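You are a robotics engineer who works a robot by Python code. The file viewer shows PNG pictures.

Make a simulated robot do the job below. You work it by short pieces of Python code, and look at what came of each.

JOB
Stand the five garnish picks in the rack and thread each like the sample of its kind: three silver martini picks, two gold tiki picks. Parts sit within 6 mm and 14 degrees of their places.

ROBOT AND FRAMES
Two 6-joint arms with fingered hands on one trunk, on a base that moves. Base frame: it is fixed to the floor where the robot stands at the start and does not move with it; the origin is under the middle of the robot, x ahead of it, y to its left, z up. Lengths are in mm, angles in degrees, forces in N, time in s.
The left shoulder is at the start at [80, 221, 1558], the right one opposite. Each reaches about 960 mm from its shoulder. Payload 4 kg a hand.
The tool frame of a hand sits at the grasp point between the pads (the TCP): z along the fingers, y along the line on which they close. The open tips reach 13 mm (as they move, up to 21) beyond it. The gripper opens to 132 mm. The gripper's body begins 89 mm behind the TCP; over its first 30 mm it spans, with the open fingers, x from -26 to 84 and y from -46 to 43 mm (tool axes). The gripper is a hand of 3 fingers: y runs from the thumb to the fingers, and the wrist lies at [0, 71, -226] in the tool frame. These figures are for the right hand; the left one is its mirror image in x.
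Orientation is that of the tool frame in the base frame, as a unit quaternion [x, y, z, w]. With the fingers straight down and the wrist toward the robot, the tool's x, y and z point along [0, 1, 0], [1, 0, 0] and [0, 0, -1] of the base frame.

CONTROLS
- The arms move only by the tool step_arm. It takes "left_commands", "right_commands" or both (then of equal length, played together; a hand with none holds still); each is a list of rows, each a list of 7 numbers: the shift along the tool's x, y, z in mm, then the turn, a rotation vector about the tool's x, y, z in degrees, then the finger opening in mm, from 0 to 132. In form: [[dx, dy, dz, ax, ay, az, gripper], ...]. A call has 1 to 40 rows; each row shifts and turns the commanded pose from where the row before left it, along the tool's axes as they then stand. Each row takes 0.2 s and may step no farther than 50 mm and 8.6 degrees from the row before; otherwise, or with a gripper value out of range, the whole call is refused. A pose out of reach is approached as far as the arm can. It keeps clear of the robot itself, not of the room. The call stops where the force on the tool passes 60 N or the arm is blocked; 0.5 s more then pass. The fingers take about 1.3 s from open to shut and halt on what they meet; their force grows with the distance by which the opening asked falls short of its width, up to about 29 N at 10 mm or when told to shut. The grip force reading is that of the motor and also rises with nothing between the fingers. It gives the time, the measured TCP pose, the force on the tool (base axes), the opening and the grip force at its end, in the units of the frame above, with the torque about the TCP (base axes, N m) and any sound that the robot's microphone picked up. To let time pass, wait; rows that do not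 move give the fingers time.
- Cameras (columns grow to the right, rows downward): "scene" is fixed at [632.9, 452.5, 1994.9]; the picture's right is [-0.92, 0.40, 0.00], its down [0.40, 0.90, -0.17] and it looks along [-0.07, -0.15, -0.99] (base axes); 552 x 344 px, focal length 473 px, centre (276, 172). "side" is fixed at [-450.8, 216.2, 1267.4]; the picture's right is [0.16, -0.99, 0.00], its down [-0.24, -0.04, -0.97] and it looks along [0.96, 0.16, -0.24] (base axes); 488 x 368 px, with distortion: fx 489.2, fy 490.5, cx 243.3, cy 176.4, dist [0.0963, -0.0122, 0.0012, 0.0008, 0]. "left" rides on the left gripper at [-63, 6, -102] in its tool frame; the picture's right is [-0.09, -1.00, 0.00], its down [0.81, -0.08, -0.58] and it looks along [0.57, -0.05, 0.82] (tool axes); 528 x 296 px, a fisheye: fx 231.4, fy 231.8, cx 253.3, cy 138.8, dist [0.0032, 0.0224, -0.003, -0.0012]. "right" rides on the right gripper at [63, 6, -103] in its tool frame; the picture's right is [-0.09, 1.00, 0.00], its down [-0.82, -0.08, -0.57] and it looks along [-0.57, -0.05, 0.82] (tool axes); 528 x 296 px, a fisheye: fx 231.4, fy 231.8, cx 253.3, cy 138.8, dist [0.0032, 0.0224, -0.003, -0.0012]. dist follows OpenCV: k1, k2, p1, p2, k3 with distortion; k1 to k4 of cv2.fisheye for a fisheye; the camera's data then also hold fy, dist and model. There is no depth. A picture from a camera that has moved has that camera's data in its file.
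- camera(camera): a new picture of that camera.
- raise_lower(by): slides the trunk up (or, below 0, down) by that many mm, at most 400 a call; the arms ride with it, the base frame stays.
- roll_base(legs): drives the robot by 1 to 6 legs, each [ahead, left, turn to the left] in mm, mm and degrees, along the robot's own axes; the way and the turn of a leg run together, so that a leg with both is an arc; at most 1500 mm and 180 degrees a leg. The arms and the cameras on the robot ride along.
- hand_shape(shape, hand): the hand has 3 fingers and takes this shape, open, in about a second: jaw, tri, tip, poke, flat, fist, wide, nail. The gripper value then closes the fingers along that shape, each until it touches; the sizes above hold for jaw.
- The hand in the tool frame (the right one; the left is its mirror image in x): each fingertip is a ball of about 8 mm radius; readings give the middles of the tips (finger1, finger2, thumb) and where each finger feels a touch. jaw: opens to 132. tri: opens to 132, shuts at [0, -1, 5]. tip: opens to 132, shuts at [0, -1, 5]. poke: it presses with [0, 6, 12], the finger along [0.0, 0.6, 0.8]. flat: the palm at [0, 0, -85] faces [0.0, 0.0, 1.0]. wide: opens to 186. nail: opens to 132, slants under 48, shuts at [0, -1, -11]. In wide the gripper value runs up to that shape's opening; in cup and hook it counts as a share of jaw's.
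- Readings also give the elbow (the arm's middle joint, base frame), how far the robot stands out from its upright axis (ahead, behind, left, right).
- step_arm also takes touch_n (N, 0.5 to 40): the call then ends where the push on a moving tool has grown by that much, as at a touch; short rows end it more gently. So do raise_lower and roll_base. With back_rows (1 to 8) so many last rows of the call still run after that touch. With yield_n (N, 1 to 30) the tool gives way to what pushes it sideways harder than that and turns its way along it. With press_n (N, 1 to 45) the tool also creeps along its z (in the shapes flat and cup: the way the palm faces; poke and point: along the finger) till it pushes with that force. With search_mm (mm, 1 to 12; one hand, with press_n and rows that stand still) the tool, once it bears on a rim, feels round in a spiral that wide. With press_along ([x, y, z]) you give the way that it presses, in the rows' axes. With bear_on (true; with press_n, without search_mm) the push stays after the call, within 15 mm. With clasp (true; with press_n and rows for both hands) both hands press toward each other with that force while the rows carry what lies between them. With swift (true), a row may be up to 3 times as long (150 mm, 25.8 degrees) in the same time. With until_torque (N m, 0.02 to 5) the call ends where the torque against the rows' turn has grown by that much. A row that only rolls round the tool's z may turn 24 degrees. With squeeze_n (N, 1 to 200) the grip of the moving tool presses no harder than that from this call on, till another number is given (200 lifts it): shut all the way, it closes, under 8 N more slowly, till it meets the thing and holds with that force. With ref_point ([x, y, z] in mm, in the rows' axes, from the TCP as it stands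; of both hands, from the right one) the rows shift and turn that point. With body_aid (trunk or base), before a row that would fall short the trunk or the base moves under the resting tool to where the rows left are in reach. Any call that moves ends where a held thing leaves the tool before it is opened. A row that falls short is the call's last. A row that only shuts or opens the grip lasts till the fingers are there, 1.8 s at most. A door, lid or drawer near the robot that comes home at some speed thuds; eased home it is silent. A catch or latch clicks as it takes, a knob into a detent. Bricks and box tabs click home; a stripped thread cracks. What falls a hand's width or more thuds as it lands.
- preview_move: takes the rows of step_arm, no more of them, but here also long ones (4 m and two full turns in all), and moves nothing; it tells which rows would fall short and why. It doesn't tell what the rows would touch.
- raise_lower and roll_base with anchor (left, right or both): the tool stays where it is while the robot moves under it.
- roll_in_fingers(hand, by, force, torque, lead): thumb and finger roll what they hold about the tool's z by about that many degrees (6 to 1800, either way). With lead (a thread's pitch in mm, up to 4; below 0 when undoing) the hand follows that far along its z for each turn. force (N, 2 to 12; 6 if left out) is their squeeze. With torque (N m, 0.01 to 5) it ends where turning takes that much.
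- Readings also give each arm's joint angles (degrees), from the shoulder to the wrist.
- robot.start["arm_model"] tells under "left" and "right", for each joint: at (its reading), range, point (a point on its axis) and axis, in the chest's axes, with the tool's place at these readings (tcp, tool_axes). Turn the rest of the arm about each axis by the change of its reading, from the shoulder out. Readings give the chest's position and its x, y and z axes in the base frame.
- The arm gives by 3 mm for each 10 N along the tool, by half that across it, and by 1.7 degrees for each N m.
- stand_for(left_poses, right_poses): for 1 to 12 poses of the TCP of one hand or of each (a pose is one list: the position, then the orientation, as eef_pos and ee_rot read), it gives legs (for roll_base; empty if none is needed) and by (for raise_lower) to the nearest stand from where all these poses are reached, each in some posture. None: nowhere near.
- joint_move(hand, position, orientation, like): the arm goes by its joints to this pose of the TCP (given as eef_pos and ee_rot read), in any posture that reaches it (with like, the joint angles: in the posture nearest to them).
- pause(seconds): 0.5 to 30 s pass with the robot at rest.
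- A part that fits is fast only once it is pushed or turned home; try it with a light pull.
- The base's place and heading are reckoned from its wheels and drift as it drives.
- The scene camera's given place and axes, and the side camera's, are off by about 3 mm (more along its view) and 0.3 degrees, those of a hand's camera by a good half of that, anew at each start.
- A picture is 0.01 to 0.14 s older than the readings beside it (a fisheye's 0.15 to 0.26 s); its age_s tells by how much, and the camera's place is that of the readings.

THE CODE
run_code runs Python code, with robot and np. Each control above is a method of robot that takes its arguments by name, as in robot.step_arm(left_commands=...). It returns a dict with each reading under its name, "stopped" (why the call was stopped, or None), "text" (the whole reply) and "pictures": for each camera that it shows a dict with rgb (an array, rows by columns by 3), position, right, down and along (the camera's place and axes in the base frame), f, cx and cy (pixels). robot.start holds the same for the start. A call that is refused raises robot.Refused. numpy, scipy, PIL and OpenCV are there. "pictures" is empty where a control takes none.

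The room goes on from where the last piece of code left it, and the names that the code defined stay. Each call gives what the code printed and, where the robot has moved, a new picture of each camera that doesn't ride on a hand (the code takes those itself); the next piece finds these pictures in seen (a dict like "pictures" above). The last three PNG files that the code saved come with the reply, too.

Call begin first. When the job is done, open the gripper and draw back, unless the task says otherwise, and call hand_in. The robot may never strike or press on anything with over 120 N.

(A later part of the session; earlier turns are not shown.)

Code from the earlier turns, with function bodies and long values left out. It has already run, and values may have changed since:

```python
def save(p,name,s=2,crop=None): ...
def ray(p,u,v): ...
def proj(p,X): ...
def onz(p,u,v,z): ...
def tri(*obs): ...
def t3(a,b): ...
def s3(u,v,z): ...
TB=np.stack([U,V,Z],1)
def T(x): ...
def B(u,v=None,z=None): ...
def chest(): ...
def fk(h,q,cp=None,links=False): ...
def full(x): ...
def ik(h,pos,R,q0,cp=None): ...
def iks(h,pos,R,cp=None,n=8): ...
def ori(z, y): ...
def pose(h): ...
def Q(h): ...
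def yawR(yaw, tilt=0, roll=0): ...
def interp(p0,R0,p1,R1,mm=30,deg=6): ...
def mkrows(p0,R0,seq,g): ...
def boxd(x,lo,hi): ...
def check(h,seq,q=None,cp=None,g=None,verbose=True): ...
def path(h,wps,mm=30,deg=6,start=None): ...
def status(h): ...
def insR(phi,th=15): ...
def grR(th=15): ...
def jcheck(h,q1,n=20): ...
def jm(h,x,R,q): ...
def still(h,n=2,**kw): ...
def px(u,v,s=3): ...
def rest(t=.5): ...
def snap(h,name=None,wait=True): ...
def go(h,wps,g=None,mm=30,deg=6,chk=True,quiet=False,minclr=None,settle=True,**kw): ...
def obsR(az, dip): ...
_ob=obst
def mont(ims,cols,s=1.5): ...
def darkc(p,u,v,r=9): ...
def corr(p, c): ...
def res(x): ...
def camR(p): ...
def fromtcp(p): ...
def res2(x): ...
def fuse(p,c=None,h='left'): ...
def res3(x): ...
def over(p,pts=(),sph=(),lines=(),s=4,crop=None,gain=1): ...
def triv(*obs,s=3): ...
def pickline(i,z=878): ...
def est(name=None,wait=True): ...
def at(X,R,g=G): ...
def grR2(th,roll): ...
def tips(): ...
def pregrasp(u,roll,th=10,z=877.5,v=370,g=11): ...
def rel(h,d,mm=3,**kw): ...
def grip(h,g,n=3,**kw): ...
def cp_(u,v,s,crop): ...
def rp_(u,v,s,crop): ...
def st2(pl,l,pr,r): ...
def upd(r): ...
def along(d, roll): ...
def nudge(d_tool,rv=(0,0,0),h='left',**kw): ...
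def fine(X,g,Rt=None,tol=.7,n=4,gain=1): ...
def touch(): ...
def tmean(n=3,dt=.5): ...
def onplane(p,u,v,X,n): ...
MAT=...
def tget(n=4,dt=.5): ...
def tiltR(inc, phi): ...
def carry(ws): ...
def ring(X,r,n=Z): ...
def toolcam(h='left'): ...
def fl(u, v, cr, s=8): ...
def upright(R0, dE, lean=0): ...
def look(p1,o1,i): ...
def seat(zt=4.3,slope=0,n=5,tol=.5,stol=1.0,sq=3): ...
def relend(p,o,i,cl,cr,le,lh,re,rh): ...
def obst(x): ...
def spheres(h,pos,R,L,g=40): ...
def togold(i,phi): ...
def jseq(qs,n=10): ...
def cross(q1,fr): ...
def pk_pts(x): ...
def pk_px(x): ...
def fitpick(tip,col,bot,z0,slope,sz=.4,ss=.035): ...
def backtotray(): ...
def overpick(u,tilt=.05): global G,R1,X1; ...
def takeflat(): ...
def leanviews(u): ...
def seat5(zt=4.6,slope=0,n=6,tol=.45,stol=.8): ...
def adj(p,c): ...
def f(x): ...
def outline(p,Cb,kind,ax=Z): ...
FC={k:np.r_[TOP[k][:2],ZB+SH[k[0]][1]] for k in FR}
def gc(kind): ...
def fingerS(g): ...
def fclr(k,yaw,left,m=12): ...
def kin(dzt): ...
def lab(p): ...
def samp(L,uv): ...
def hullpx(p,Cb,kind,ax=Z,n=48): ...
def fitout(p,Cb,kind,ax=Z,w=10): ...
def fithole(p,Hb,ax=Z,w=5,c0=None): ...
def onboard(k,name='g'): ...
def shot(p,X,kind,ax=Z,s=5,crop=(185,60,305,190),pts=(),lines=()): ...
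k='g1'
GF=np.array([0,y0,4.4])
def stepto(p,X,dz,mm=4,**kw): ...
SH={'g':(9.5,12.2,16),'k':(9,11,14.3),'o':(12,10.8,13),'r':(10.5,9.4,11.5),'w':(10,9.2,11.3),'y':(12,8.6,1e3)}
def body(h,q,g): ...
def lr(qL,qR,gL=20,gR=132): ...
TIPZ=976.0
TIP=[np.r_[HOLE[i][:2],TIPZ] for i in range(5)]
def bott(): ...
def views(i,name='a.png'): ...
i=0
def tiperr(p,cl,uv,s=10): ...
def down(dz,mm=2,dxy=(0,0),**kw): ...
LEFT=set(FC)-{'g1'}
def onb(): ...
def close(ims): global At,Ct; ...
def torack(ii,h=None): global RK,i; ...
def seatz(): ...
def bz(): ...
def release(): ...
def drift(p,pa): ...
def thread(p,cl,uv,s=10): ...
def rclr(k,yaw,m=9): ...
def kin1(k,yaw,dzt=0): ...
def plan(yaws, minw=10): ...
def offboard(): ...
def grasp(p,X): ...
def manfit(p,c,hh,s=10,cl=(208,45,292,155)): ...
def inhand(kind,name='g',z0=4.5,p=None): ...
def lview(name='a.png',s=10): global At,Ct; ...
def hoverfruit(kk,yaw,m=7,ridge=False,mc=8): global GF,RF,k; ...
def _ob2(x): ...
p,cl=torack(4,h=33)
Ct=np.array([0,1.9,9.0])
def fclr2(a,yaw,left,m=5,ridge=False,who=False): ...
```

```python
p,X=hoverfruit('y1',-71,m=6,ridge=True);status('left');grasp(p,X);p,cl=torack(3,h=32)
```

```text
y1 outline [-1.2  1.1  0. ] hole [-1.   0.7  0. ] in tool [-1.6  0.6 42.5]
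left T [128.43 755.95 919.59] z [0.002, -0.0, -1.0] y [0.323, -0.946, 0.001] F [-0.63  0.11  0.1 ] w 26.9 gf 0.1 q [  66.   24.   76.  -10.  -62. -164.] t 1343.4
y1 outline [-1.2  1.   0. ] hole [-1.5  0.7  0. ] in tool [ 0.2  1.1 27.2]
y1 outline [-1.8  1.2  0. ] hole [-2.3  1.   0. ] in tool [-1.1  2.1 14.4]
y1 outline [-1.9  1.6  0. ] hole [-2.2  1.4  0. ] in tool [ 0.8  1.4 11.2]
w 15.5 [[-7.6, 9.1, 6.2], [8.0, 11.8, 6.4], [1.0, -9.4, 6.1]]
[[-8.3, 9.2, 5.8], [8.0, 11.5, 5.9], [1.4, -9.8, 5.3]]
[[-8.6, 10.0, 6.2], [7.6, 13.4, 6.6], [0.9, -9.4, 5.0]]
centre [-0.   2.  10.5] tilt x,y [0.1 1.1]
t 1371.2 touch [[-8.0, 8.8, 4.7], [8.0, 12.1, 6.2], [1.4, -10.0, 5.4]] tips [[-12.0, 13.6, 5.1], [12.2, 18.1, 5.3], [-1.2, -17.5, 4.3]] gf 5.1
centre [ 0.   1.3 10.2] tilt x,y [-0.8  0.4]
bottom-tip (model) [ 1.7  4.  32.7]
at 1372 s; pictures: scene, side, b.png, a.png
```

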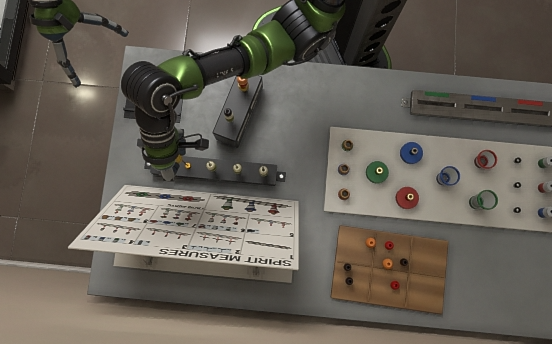

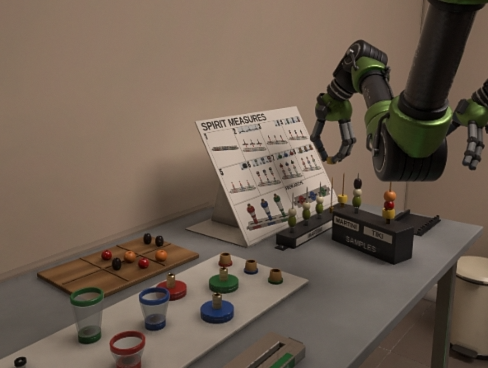

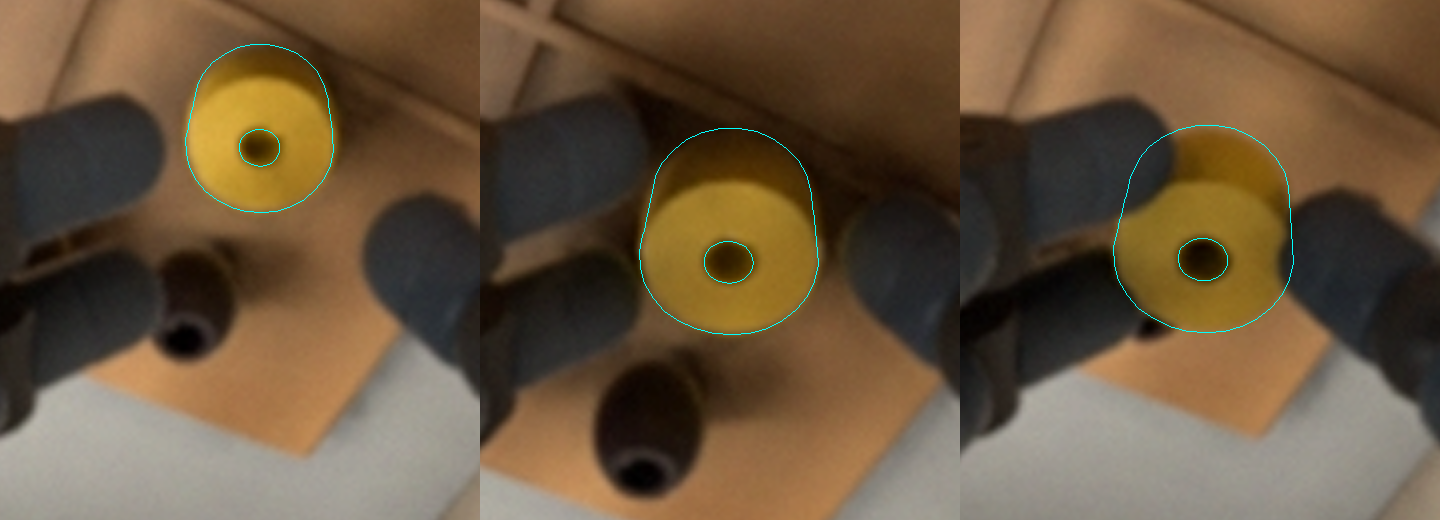

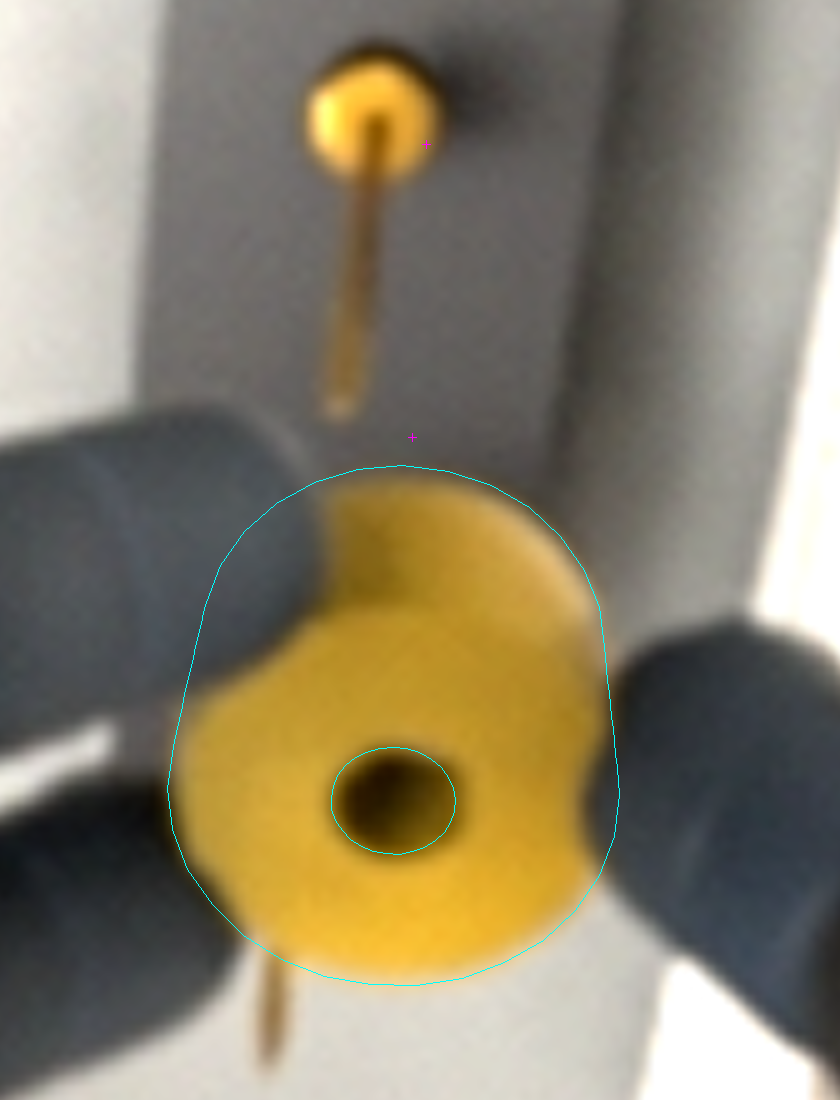

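```python
a=tget(4);print(a.round(1).tolist())
def circ(a):
    A=2*(a[1:,:2]-a[0,:2]);b=(a[1:,:2]**2).sum(1)-(a[0,:2]**2).sum();return np.linalg.solve(A,b)
cx=circ(a);print(cx)
cam=np.array([-64.7,4.05,-102.7]);x=np.clip(cx[0],0,1.8)*.9
Ct=cam+(Ct-cam)*(x-cam[0])/(Ct[0]-cam[0]);At=np.array([0,0,-1.]);print(Ct)
thread(p,cl,(340,419))
```

```text
[[-7.6, 8.8, 4.7], [7.9, 11.8, 6.0], [1.2, -10.0, 5.2]]
[1.82 1.74]
[ 1.62  1.22 13.  ]
tip-model [ 0.9 -1.2  0. ] tip-bottom [ -2.3  -5.3 -29.9]
corr 0.98 n 1005 left over [-1.1  0.8 -0. ] h 6.8
corr 0.99 n 1005 left over [ 0.4 -1.   0. ] h 6.2
corr 0.99 n 1005 left over [-0.3 -0.4 -0. ] h 4.4
STOPPED stopped in row 6 (left hand): the force on the tool changed by as much as was asked; the commanded pose now lies on the row's line, as far along as the tool got
bottom 895.8 seat 897.8 F [-0.56 -0.43  0.3 ] [[-8.0, 9.8, 6.5], [7.7, 12.2, 5.9], [1.1, -10.6, 4.9]]
at 1389 s; pictures: scene, side, a.png
```

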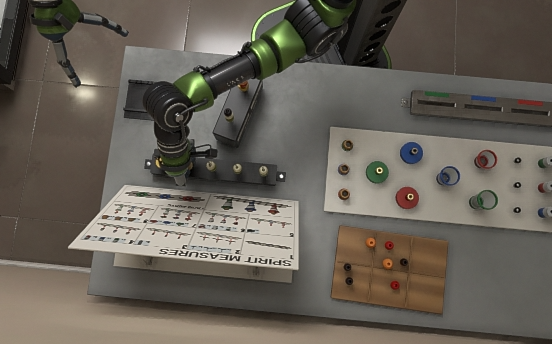

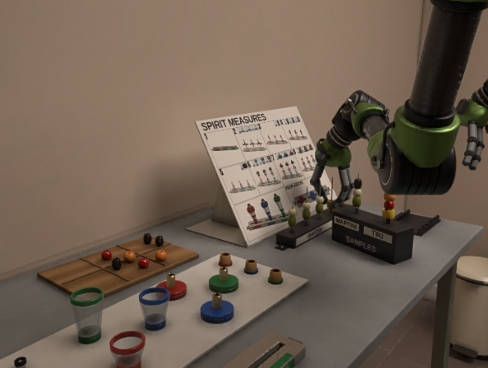

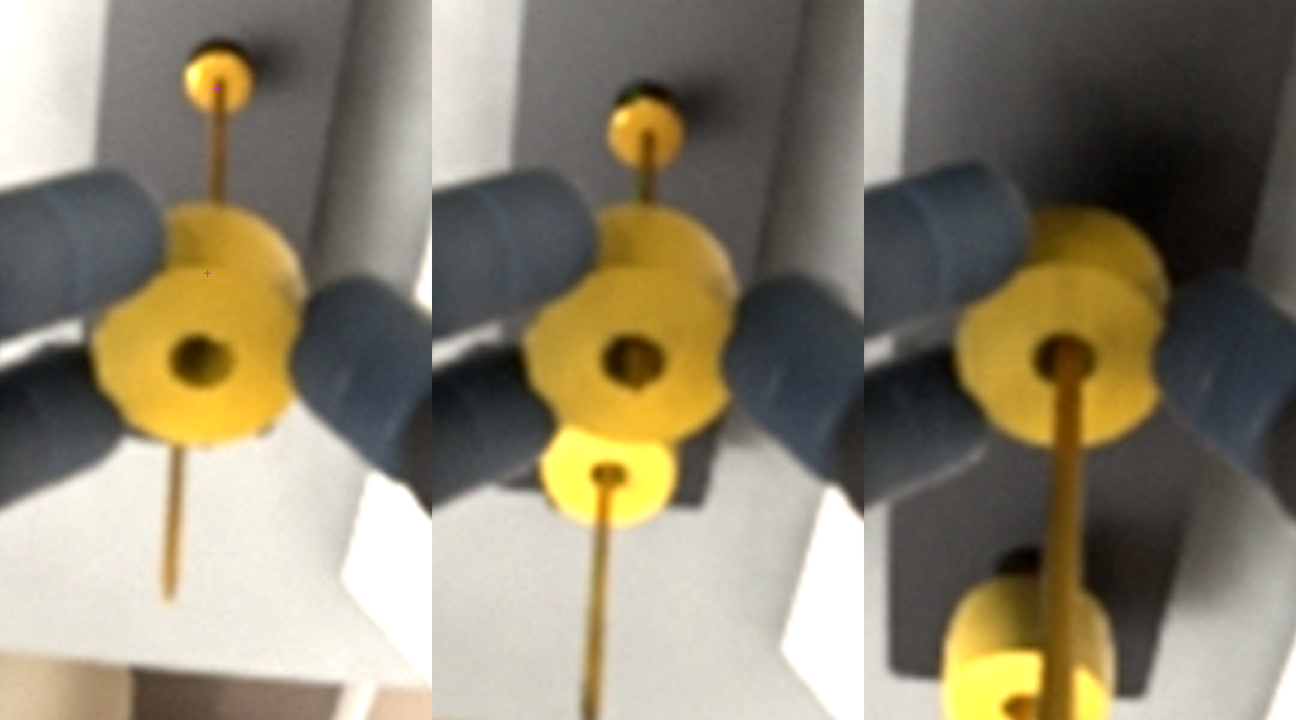

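```python
release()
def options():
  for a in sorted(LEFT):
    out=[]
    for y in range(-75,41,5):
        rc=rclr(a,y,5);n,j=fclr2(a,y,LEFT,5,rc<1.)
        if n>3 and (rc>.7 or a[0]!='r'):
            kk=kin1(a,y)
            if kk>5: out.append('%d:n%.0f/r%.1f/k%d'%(y,n,rc,kk))
    print(a,' '.join(out))
def lview(name='a.png',s=10):
    global Ct,At
    a=tget(3);cx=circ(a);print('contact centre',cx.round(1),a[:,2].round(1))
    p=est('g');_,Ct,At=inhand(k[0],z0=GF[2],p=p);x=cx[0]*.8 if abs(cx[0])>.5 else 0;Ct=cam+(Ct-cam)*(x-cam[0])/(Ct[0]-cam[0])
    t,R=p['tcp'];Bt=t+R@bott();cl=(208,45,292,155)
    save(over(p,s=s,crop=cl,gain=1.9,pts=[np.r_[Bt[:2],TIPZ],np.r_[Bt[:2],seatz()]],lines=outline(p,t+R@Ct,k[0],R@At)),name,1);print('bottom-tip (model)',(T(Bt)-TIP[i]).round(1));return p,cl
options()
p,X=hoverfruit('r2',-18,m=5);GF[1]-=.7;grasp(p,X);p,cl=torack(4,h=20)
```

```text
[['g', 'w'], ['g', 'w'], ['g', 'w'], ['y'], ['y']]
k1 -35:n5/r-1.1/k17 -30:n6/r-1.4/k12 -25:n8/r-1.3/k7
k2 15:n8/r22.9/k5 20:n10/r23.4/k8 25:n12/r23.3/k7
k3 -65:n3/r-1.4/k64 -60:n4/r-1.3/k64
o1 -70:n14/r-1.5/k32 -65:n12/r-1.3/k33 -60:n10/r-1.4/k33 -55:n9/r-1.4/k34 -50:n8/r-1.4/k35 -45:n8/r-1.5/k36 -40:n9/r-1.3/k37 -35:n8/r-0.9/k39 -30:n6/r-1.1/k41 -25:n4/r-0.2/k43 20:n4/r-0.6/k55 25:n6/r-1.5/k55
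o2 -40:n4/r-1.3/k76 -35:n6/r-1.4/k78 -30:n7/r-1.2/k80 -25:n5/r-1.4/k82
r1 
r2 -25:n4/r1.6/k50 -20:n6/r1.1/k49 -15:n9/r0.8/k49 -10:n11/r0.8/k49 -5:n13/r0.9/k44 0:n14/r0.9/k38 5:n16/r0.8/k32 10:n17/r0.9/k25 15:n19/r1.2/k19 20:n21/r1.7/k13
r2 outline [-2.1  1.8  0. ] hole [-2.2  1.7  0. ] in tool [ 1.4 -0.8 40.7]
r2 outline [-2.6  2.2  0. ] hole [-2.4  1.9  0. ] in tool [-1.   0.8 22. ]
r2 outline [-1.2  1.8  0. ] hole [-1.3  1.5  0. ] in tool [-0.3  1.6 10.4]
r2 outline [-1.4  2.7  0. ] hole [-1.5  2.5  0. ] in tool [0.4 1.5 8.8]
w 10.9 [[-7.3, 9.0, 6.1], [7.4, 9.1, 5.8], [-0.3, -7.0, 5.0]]
[[-7.0, 9.1, 6.1], [7.4, 9.2, 5.7], [-0.6, -7.2, 4.7]]
[[-7.1, 8.7, 6.0], [6.7, 8.7, 6.2], [0.0, -6.8, 5.4]]
centre [-0.   2.5  9.7] tilt x,y [-1.   1.7]
t 1432.3 touch [[-7.2, 8.7, 5.7], [7.0, 8.9, 6.3], [0.3, -8.4, 5.8]] tips [[-11.5, 13.5, 5.2], [12.0, 12.7, 4.2], [0.2, -14.5, 3.8]] gf 5.1
contact centre [-0.2  2.6] [5.6 6.  5.8]
centre [0.  2.4 9.6] tilt x,y [-0.1 -0.6]
bottom-tip (model) [ 2.6  1.5 20.2]
at 1434 s; pictures: scene, side, c.png, b.png, a.png
```

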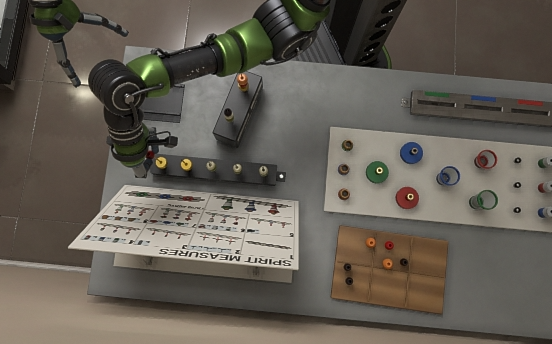

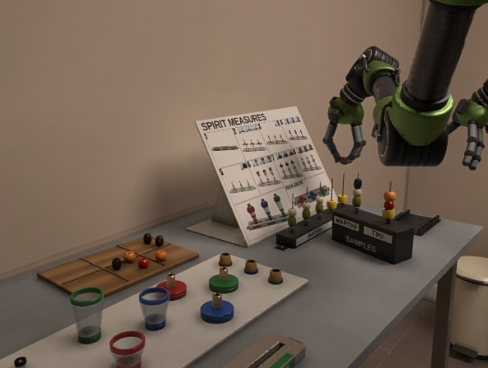

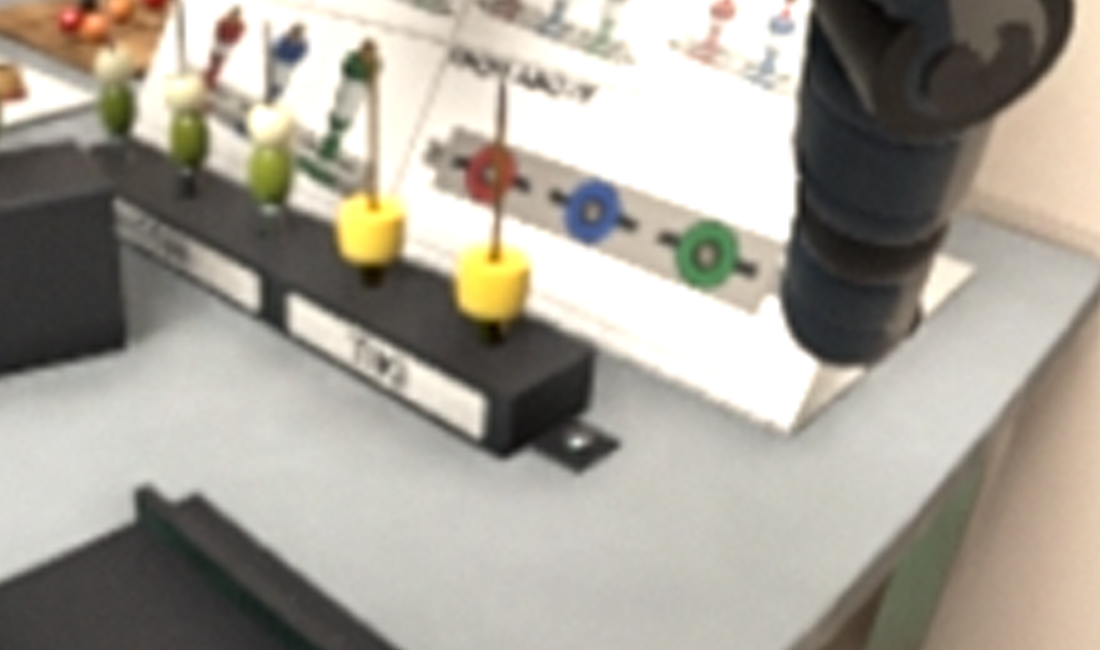

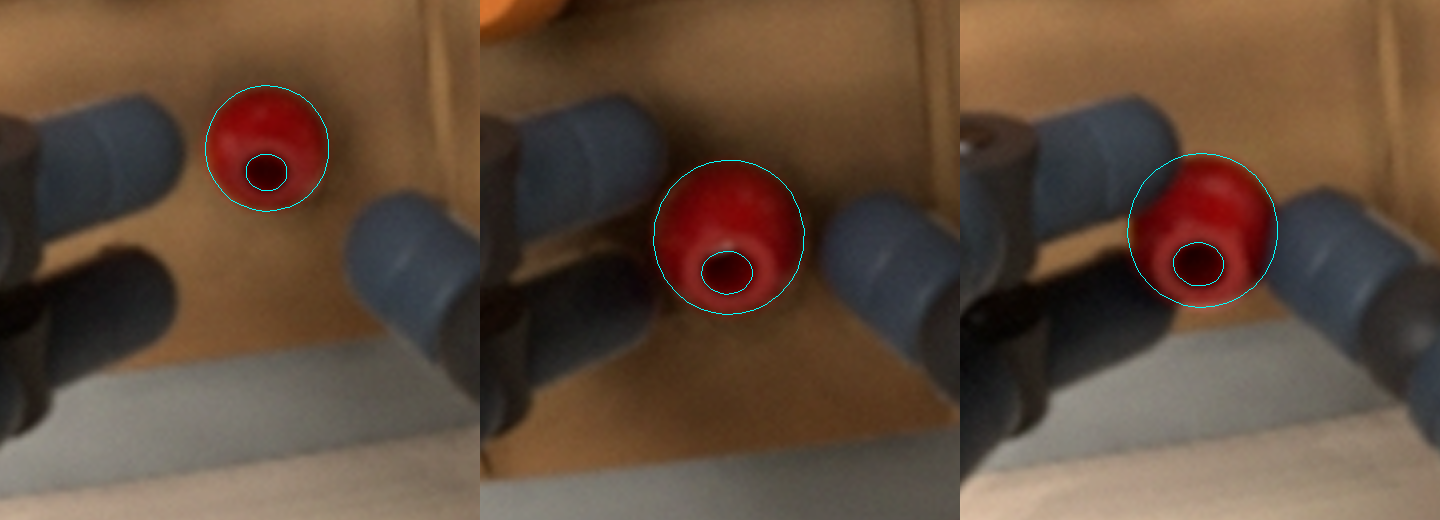

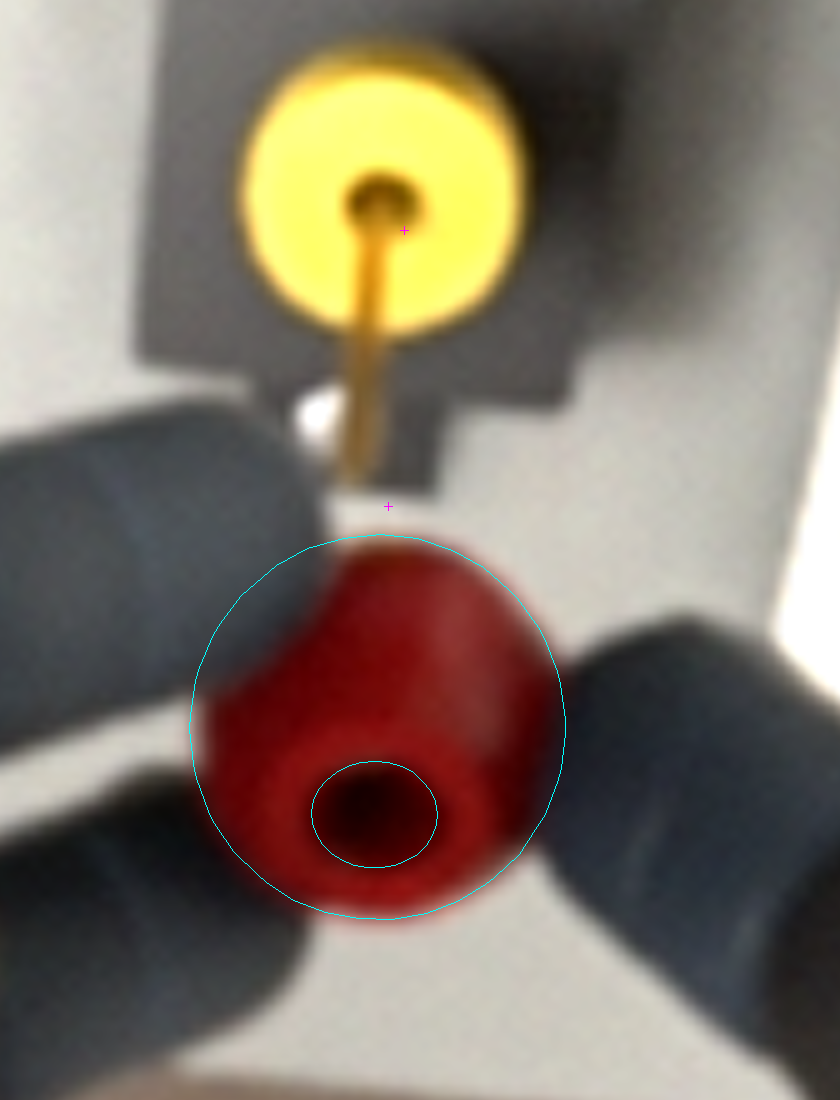

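```python
thread(p,cl,(356,486))
```

```text
tip-model [ 1.4 -0.8  0. ] tip-bottom [ -1.2  -2.3 -20.2]
corr 1.00 n 2577 left over [-0.6  0.1  0. ] h 5.7
bottom 914.3 seat 915.0 F [-0.43 -0.47 -0.6 ] [[-7.1, 9.8, 6.0], [6.5, 10.3, 6.3], [0.3, -5.2, 5.3]]
at 1445 s; pictures: scene, side, a.png
```

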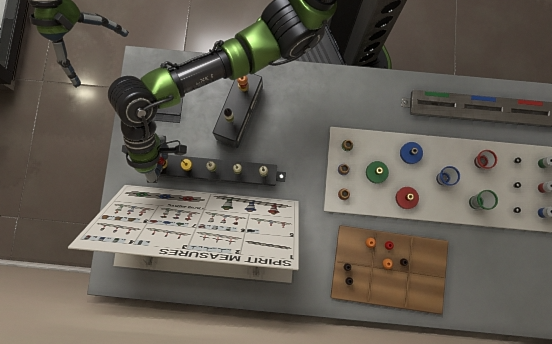

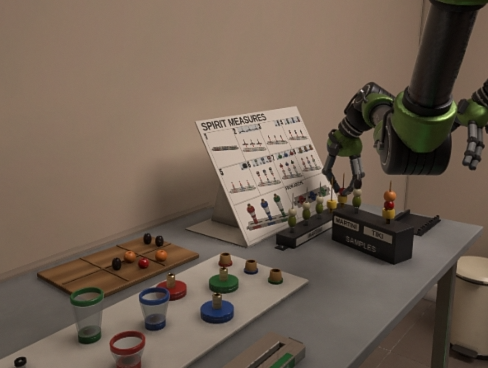

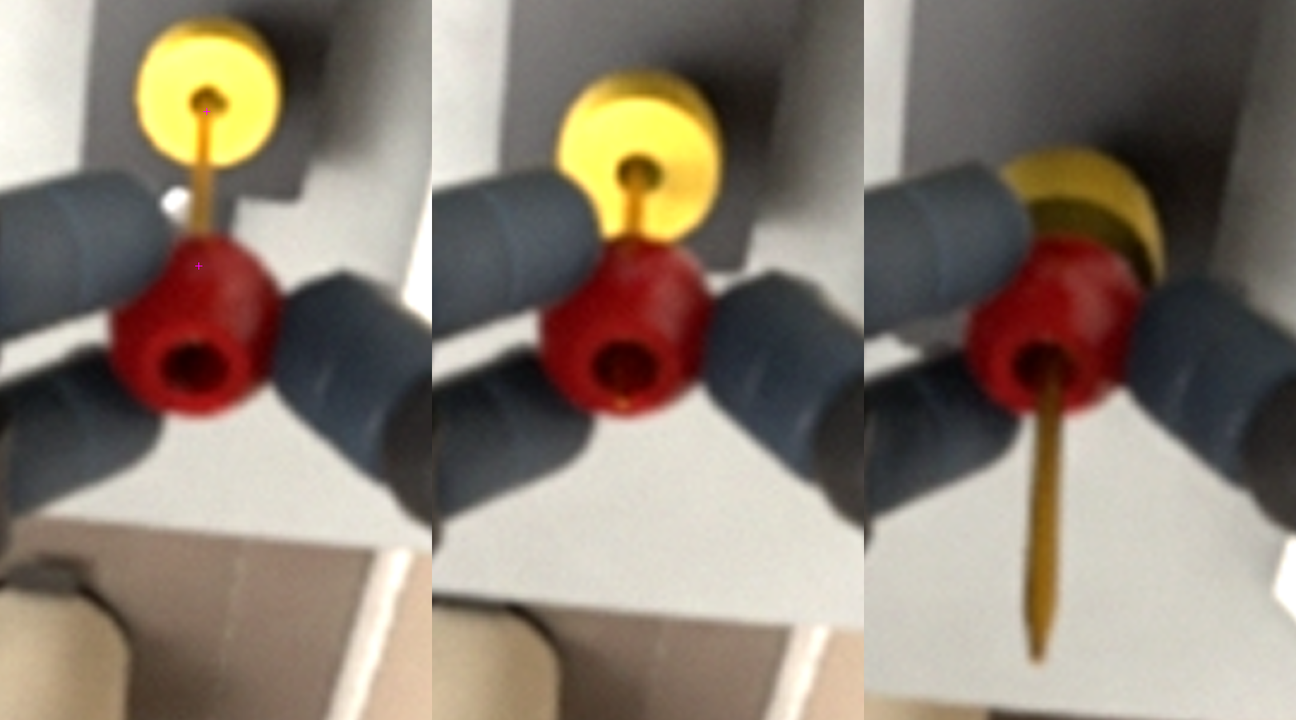

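```python
release()
p,X=hoverfruit('o1',-62,m=6,ridge=True);GF[2]-=.5;grasp(p,X);p,cl=torack(4,h=22)
```

```text
[['g', 'w'], ['g', 'w'], ['g', 'w'], ['y'], ['y', 'r']]
o1 outline [-1.3  0.6  0. ] hole [-1.2  0.2  0. ] in tool [-3.6  1.8 40.8]
o1 outline [-2.2  0.5  0. ] hole [-2.3  0.2  0. ] in tool [ 0.3  2.  22.7]
o1 outline [-1.8  0.6  0. ] hole [-2.2  0.3  0. ] in tool [-0.4  2.8 12.2]
o1 outline [-2.7  0.5  0. ] hole [-3.   0.4  0. ] in tool [0.1 1.9 8.7]
w 14.0 [[-6.6, 11.3, 6.7], [9.0, 11.1, 6.9], [1.3, -9.4, 5.6]]
[[-6.2, 10.8, 6.9], [9.1, 10.7, 6.7], [-0.4, -8.5, 6.4]]
[[-6.3, 10.9, 6.4], [9.4, 10.3, 6.4], [-0.1, -10.0, 5.3]]
centre [0.  1.8 7.9] tilt x,y [-2.2  0.4]
t 1487.3 touch [[-6.3, 11.0, 6.2], [9.4, 10.2, 6.4], [0.2, -9.0, 5.0]] tips [[-12.2, 14.1, 4.8], [12.4, 15.7, 4.0], [-0.4, -15.0, 4.4]] gf 5.1
contact centre [0.6 2.3] [6.  5.9 4.9]
centre [-0.   2.   7.5] tilt x,y [-4.6  0.9]
bottom-tip (model) [ 0.3  1.5 22.6]
at 1489 s; pictures: scene, side, c.png, b.png, a.png
```

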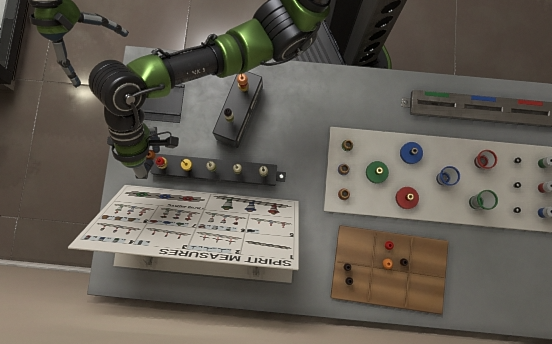

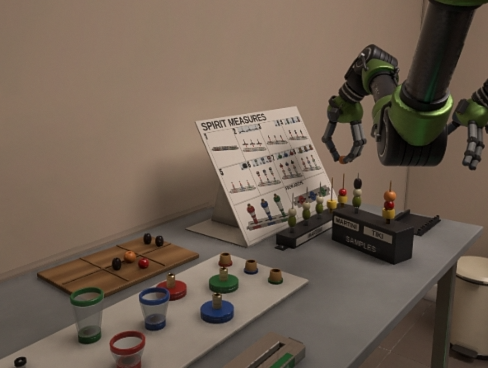

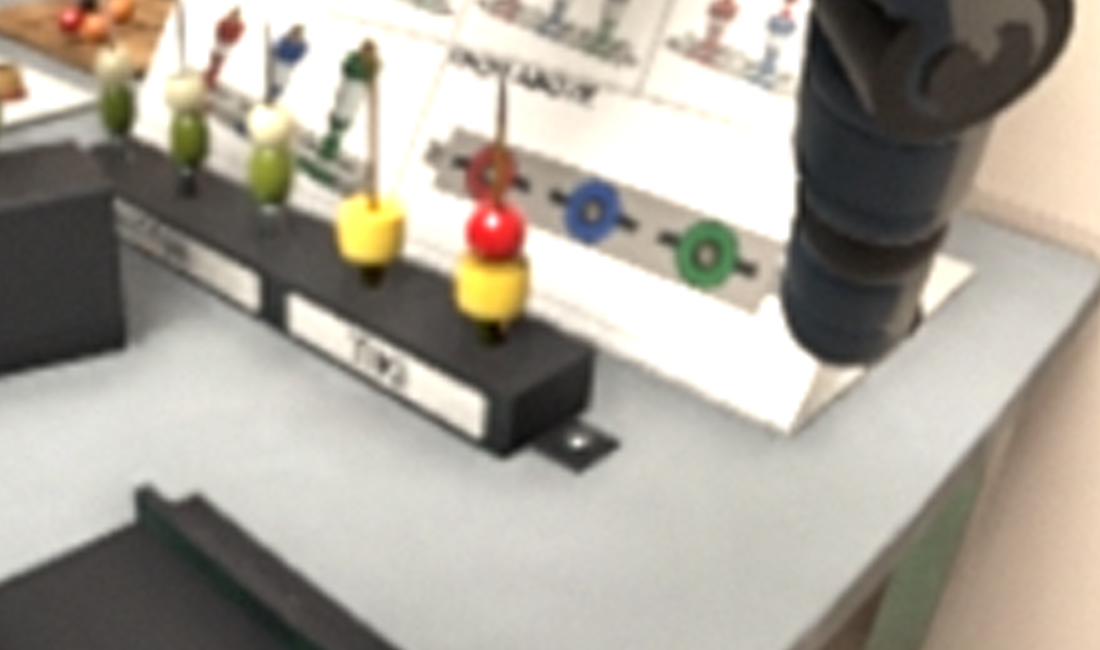

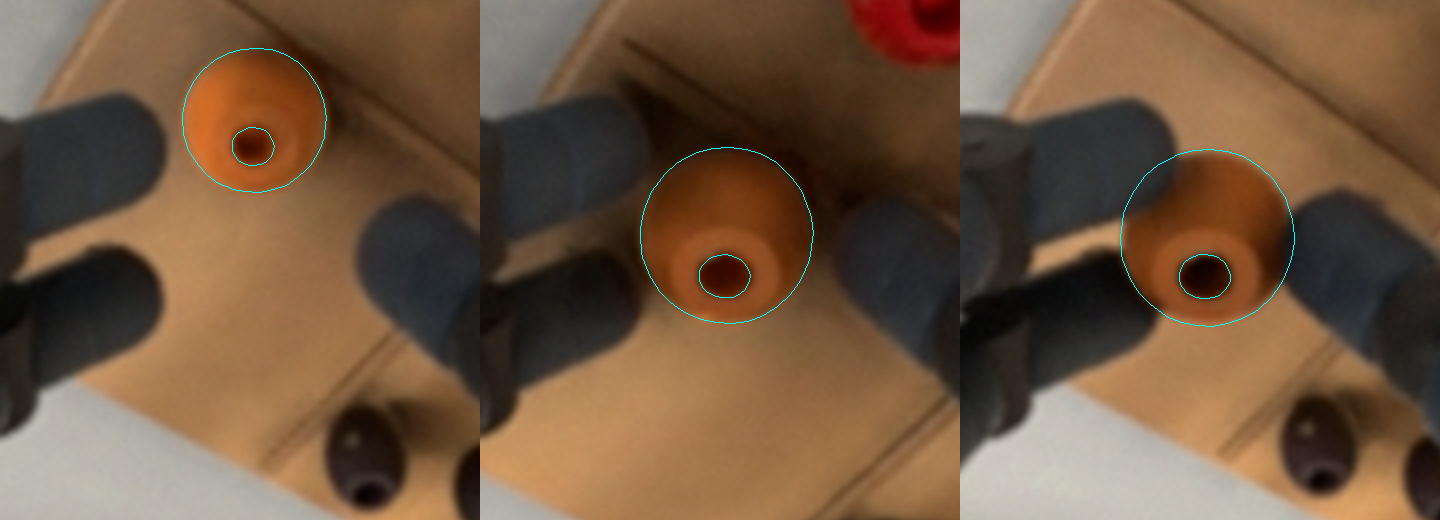

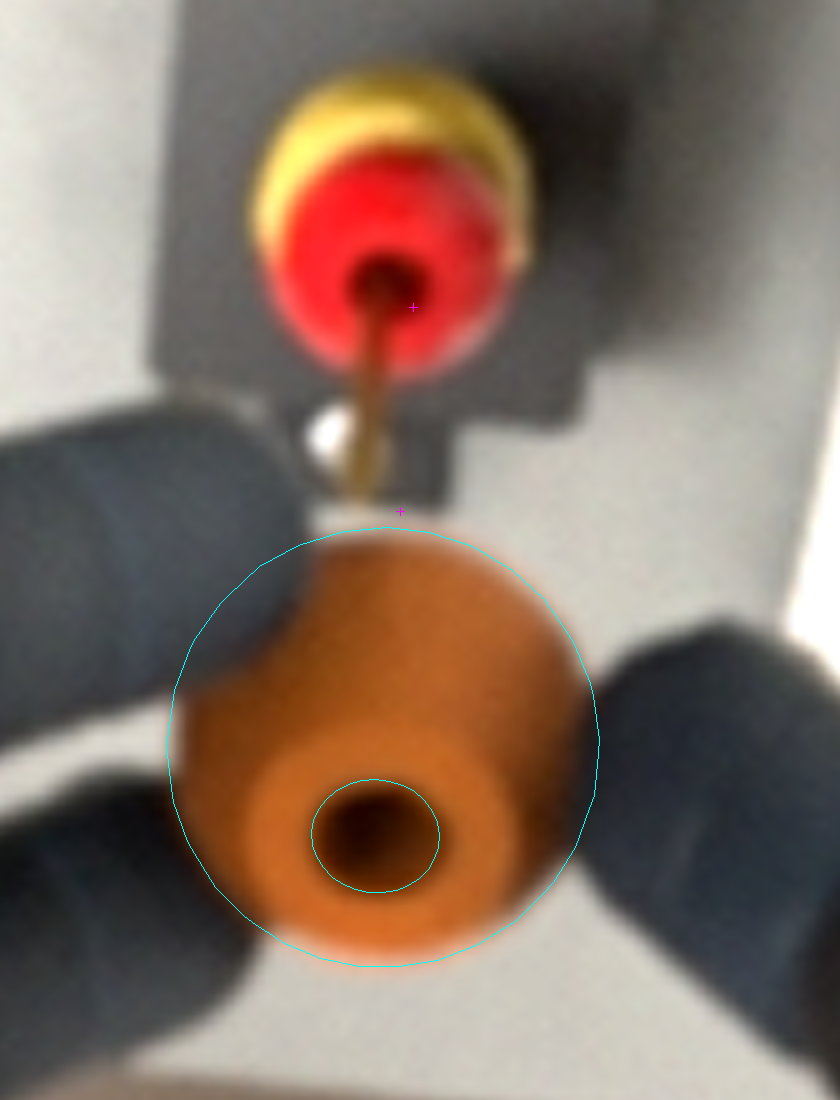

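```python
At=np.array([-.03,0,-1.]);thread(p,cl,(360,505))
```

```text
tip-model [ 0.2 -1.2  0. ] tip-bottom [  0.4  -2.5 -22.5]
corr 0.99 n 1776 left over [-0.1  0.1  0. ] h 6.1
bottom 932.6 seat 933.8 F [-0.58  0.02  2.6 ] [[-8.1, 10.7, 5.3], [8.6, 10.9, 5.5], [-0.9, -7.7, 4.9]]
at 1500 s; pictures: scene, side, a.png
```

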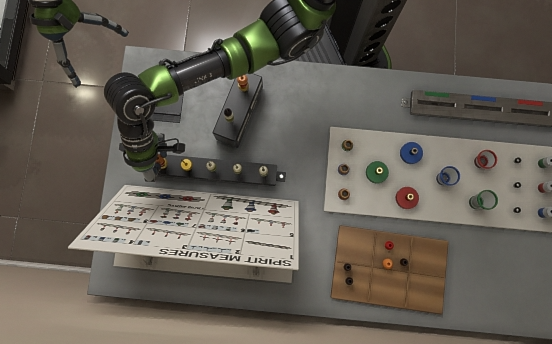

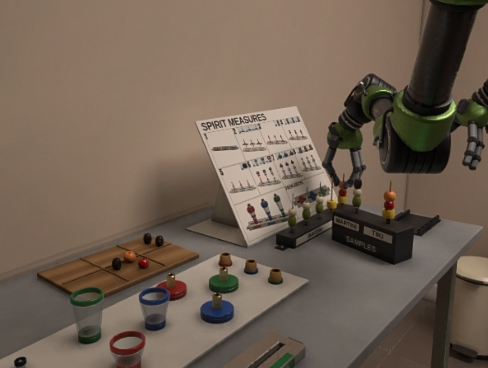

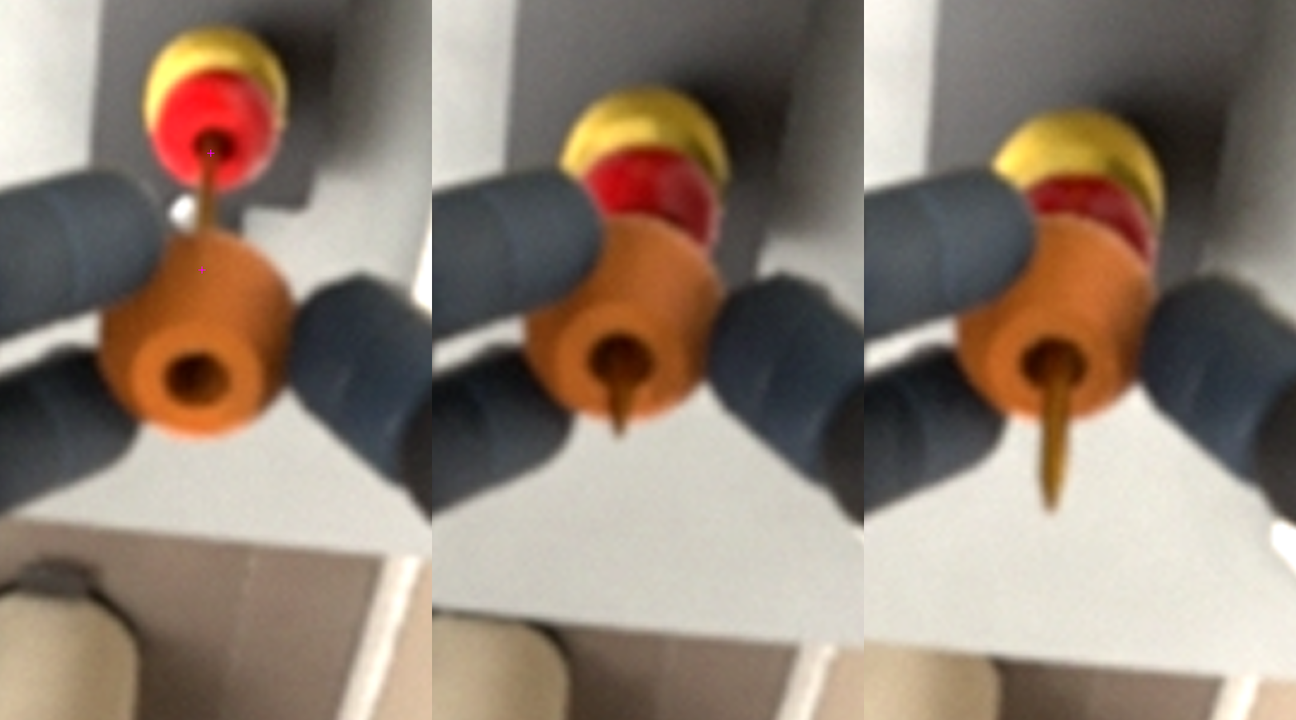

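```python
release();options()
p,X=hoverfruit('k1',-31,m=5,ridge=True);GF[2]-=.5;grasp(p,X);p,cl=torack(0,h=19)
```

```text
[['g', 'w'], ['g', 'w'], ['g', 'w'], ['y'], ['y', 'r', 'o']]
k1 -35:n5/r-1.1/k17 -30:n6/r-1.4/k12 -25:n8/r-1.3/k7
k2 15:n8/r22.9/k5 20:n10/r23.4/k8 25:n12/r23.3/k7
k3 -65:n3/r-1.4/k64 -60:n4/r-1.3/k64
o2 -40:n4/r-1.3/k76 -35:n6/r-1.4/k78 -30:n7/r-1.2/k80 -25:n5/r-1.4/k82
r1 -30:n3/r3.6/k41 -25:n5/r4.1/k44 -20:n8/r4.8/k46 -15:n10/r5.7/k49 -10:n13/r6.8/k51 -5:n15/r8.1/k53 0:n14/r7.5/k55 5:n12/r6.3/k57 10:n10/r5.3/k59 15:n9/r4.5/k60 20:n7/r3.8/k58 25:n6/r3.4/k56 30:n4/r3.2/k55
k1 outline [-3.1  1.2  0. ] hole [-2.9  2.   0. ] in tool [-2.1  0.8 43.1]
k1 outline [-2.1  2.4  0. ] hole [-1.7  1.8  0. ] in tool [ 1.7  1.5 24.1]
k1 outline [-1.4  1.8  0. ] hole [-1.4  0.8  0. ] in tool [ 0.7  3.  11.8]
k1 outline [-2.2  1.5  0. ] hole [-2.   0.9  0. ] in tool [-0.2  1.8  7.3]
w 9.7 [[-6.8, 8.1, 6.1], [6.8, 7.8, 6.1], [0.1, -5.0, 4.6]]
[[-6.9, 7.8, 6.1], [6.5, 8.4, 5.8], [0.4, -5.0, 5.0]]
[[-6.8, 8.1, 6.4], [7.1, 8.0, 4.6], [0.0, -6.1, 4.8]]
centre [0.  2.6 8. ] tilt x,y [ 1.8 -2. ]
t 1540.0 touch [[-6.8, 8.0, 6.2], [6.7, 8.2, 6.2], [-0.6, -5.2, 5.4]] tips [[-11.5, 11.6, 4.3], [12.7, 12.5, 4.7], [-0.4, -11.7, 3.6]] gf 5.0
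contact centre [-0.1  3.2] [5.8 5.6 4.9]
centre [0.  4.1 9.2] tilt x,y [ 14.5 -11.3]
bottom-tip (model) [ 0.8 -5.2 19.6]
at 1542 s; pictures: scene, side, c.png, b.png, a.png
```

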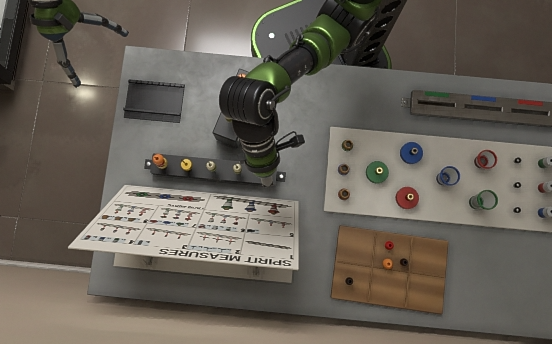

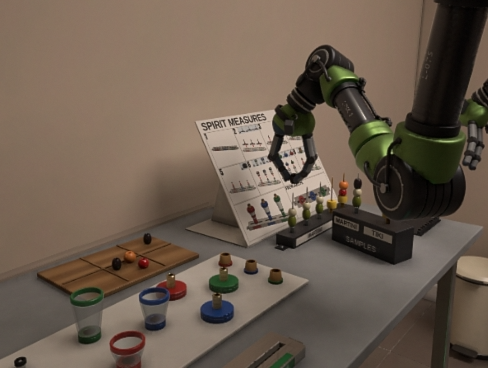

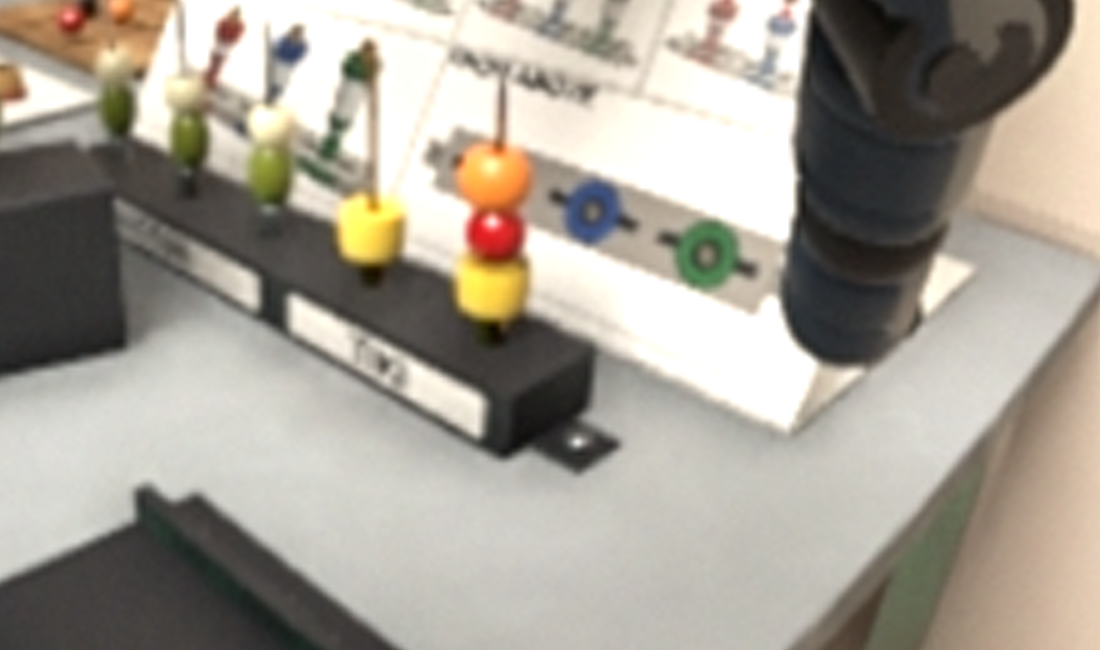

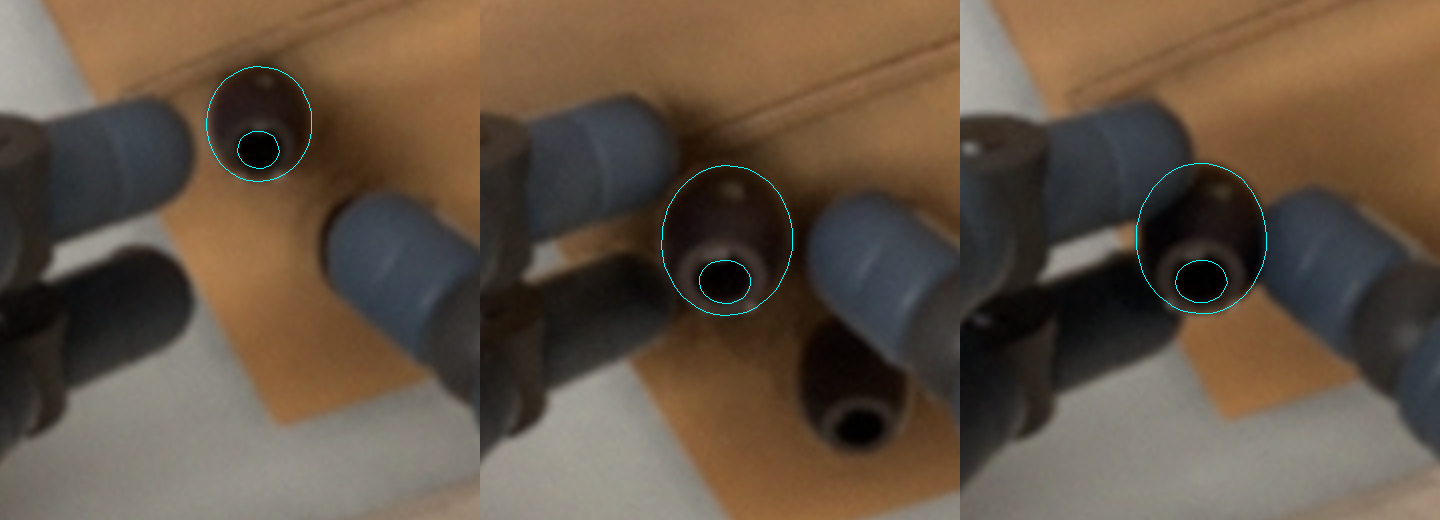

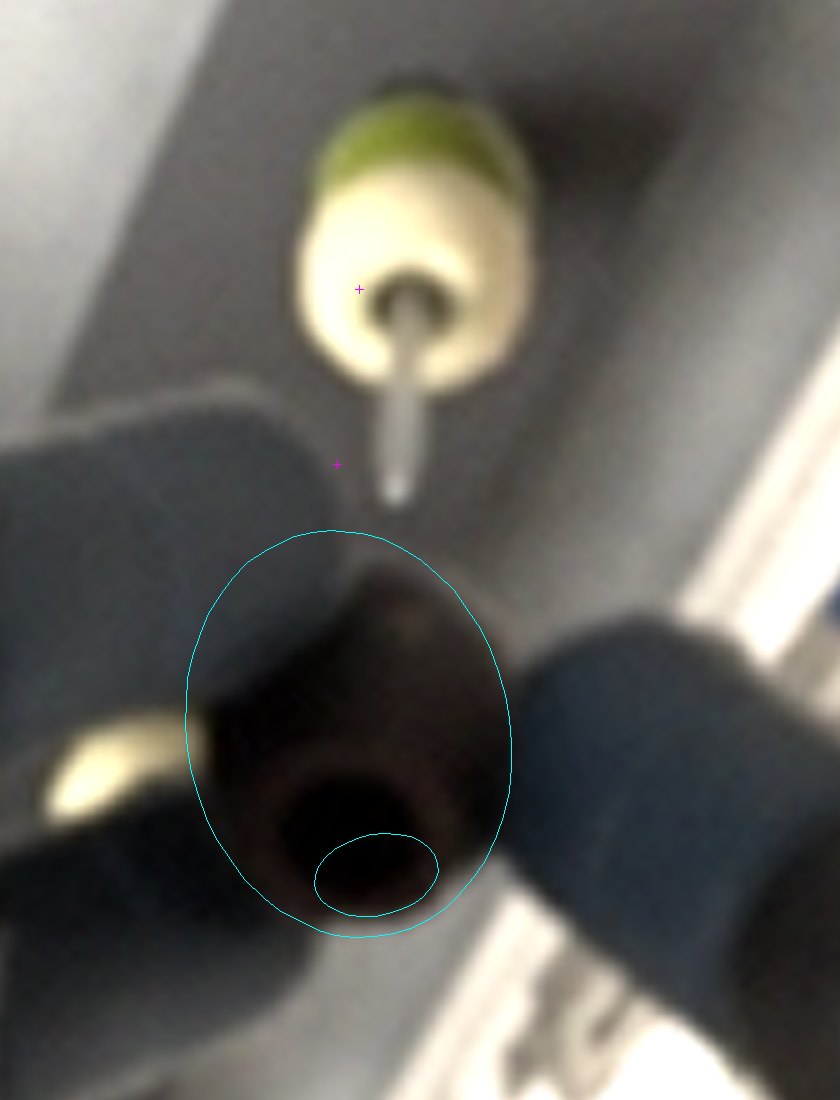

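```python
Ct,At=manfit(p,(363,740),(352,829));t,R=p['tcp']
def bright(p): 
    q=dict(p);q['rgb']=(255*(p['rgb']/255.)**.5).astype(np.uint8);return q
save(np.hstack([over(bright(p),s=10,crop=(215,88,275,145),gain=1.4),over(bright(p),lines=outline(p,t+R@Ct,'k',R@At),s=10,crop=(215,88,275,145),gain=1.4)]),'a.png',1)
```

```text
centre [0.  3.1 7.9] tilt x,y [-5.8  1.4]
at 1542 s; pictures: a.png
```

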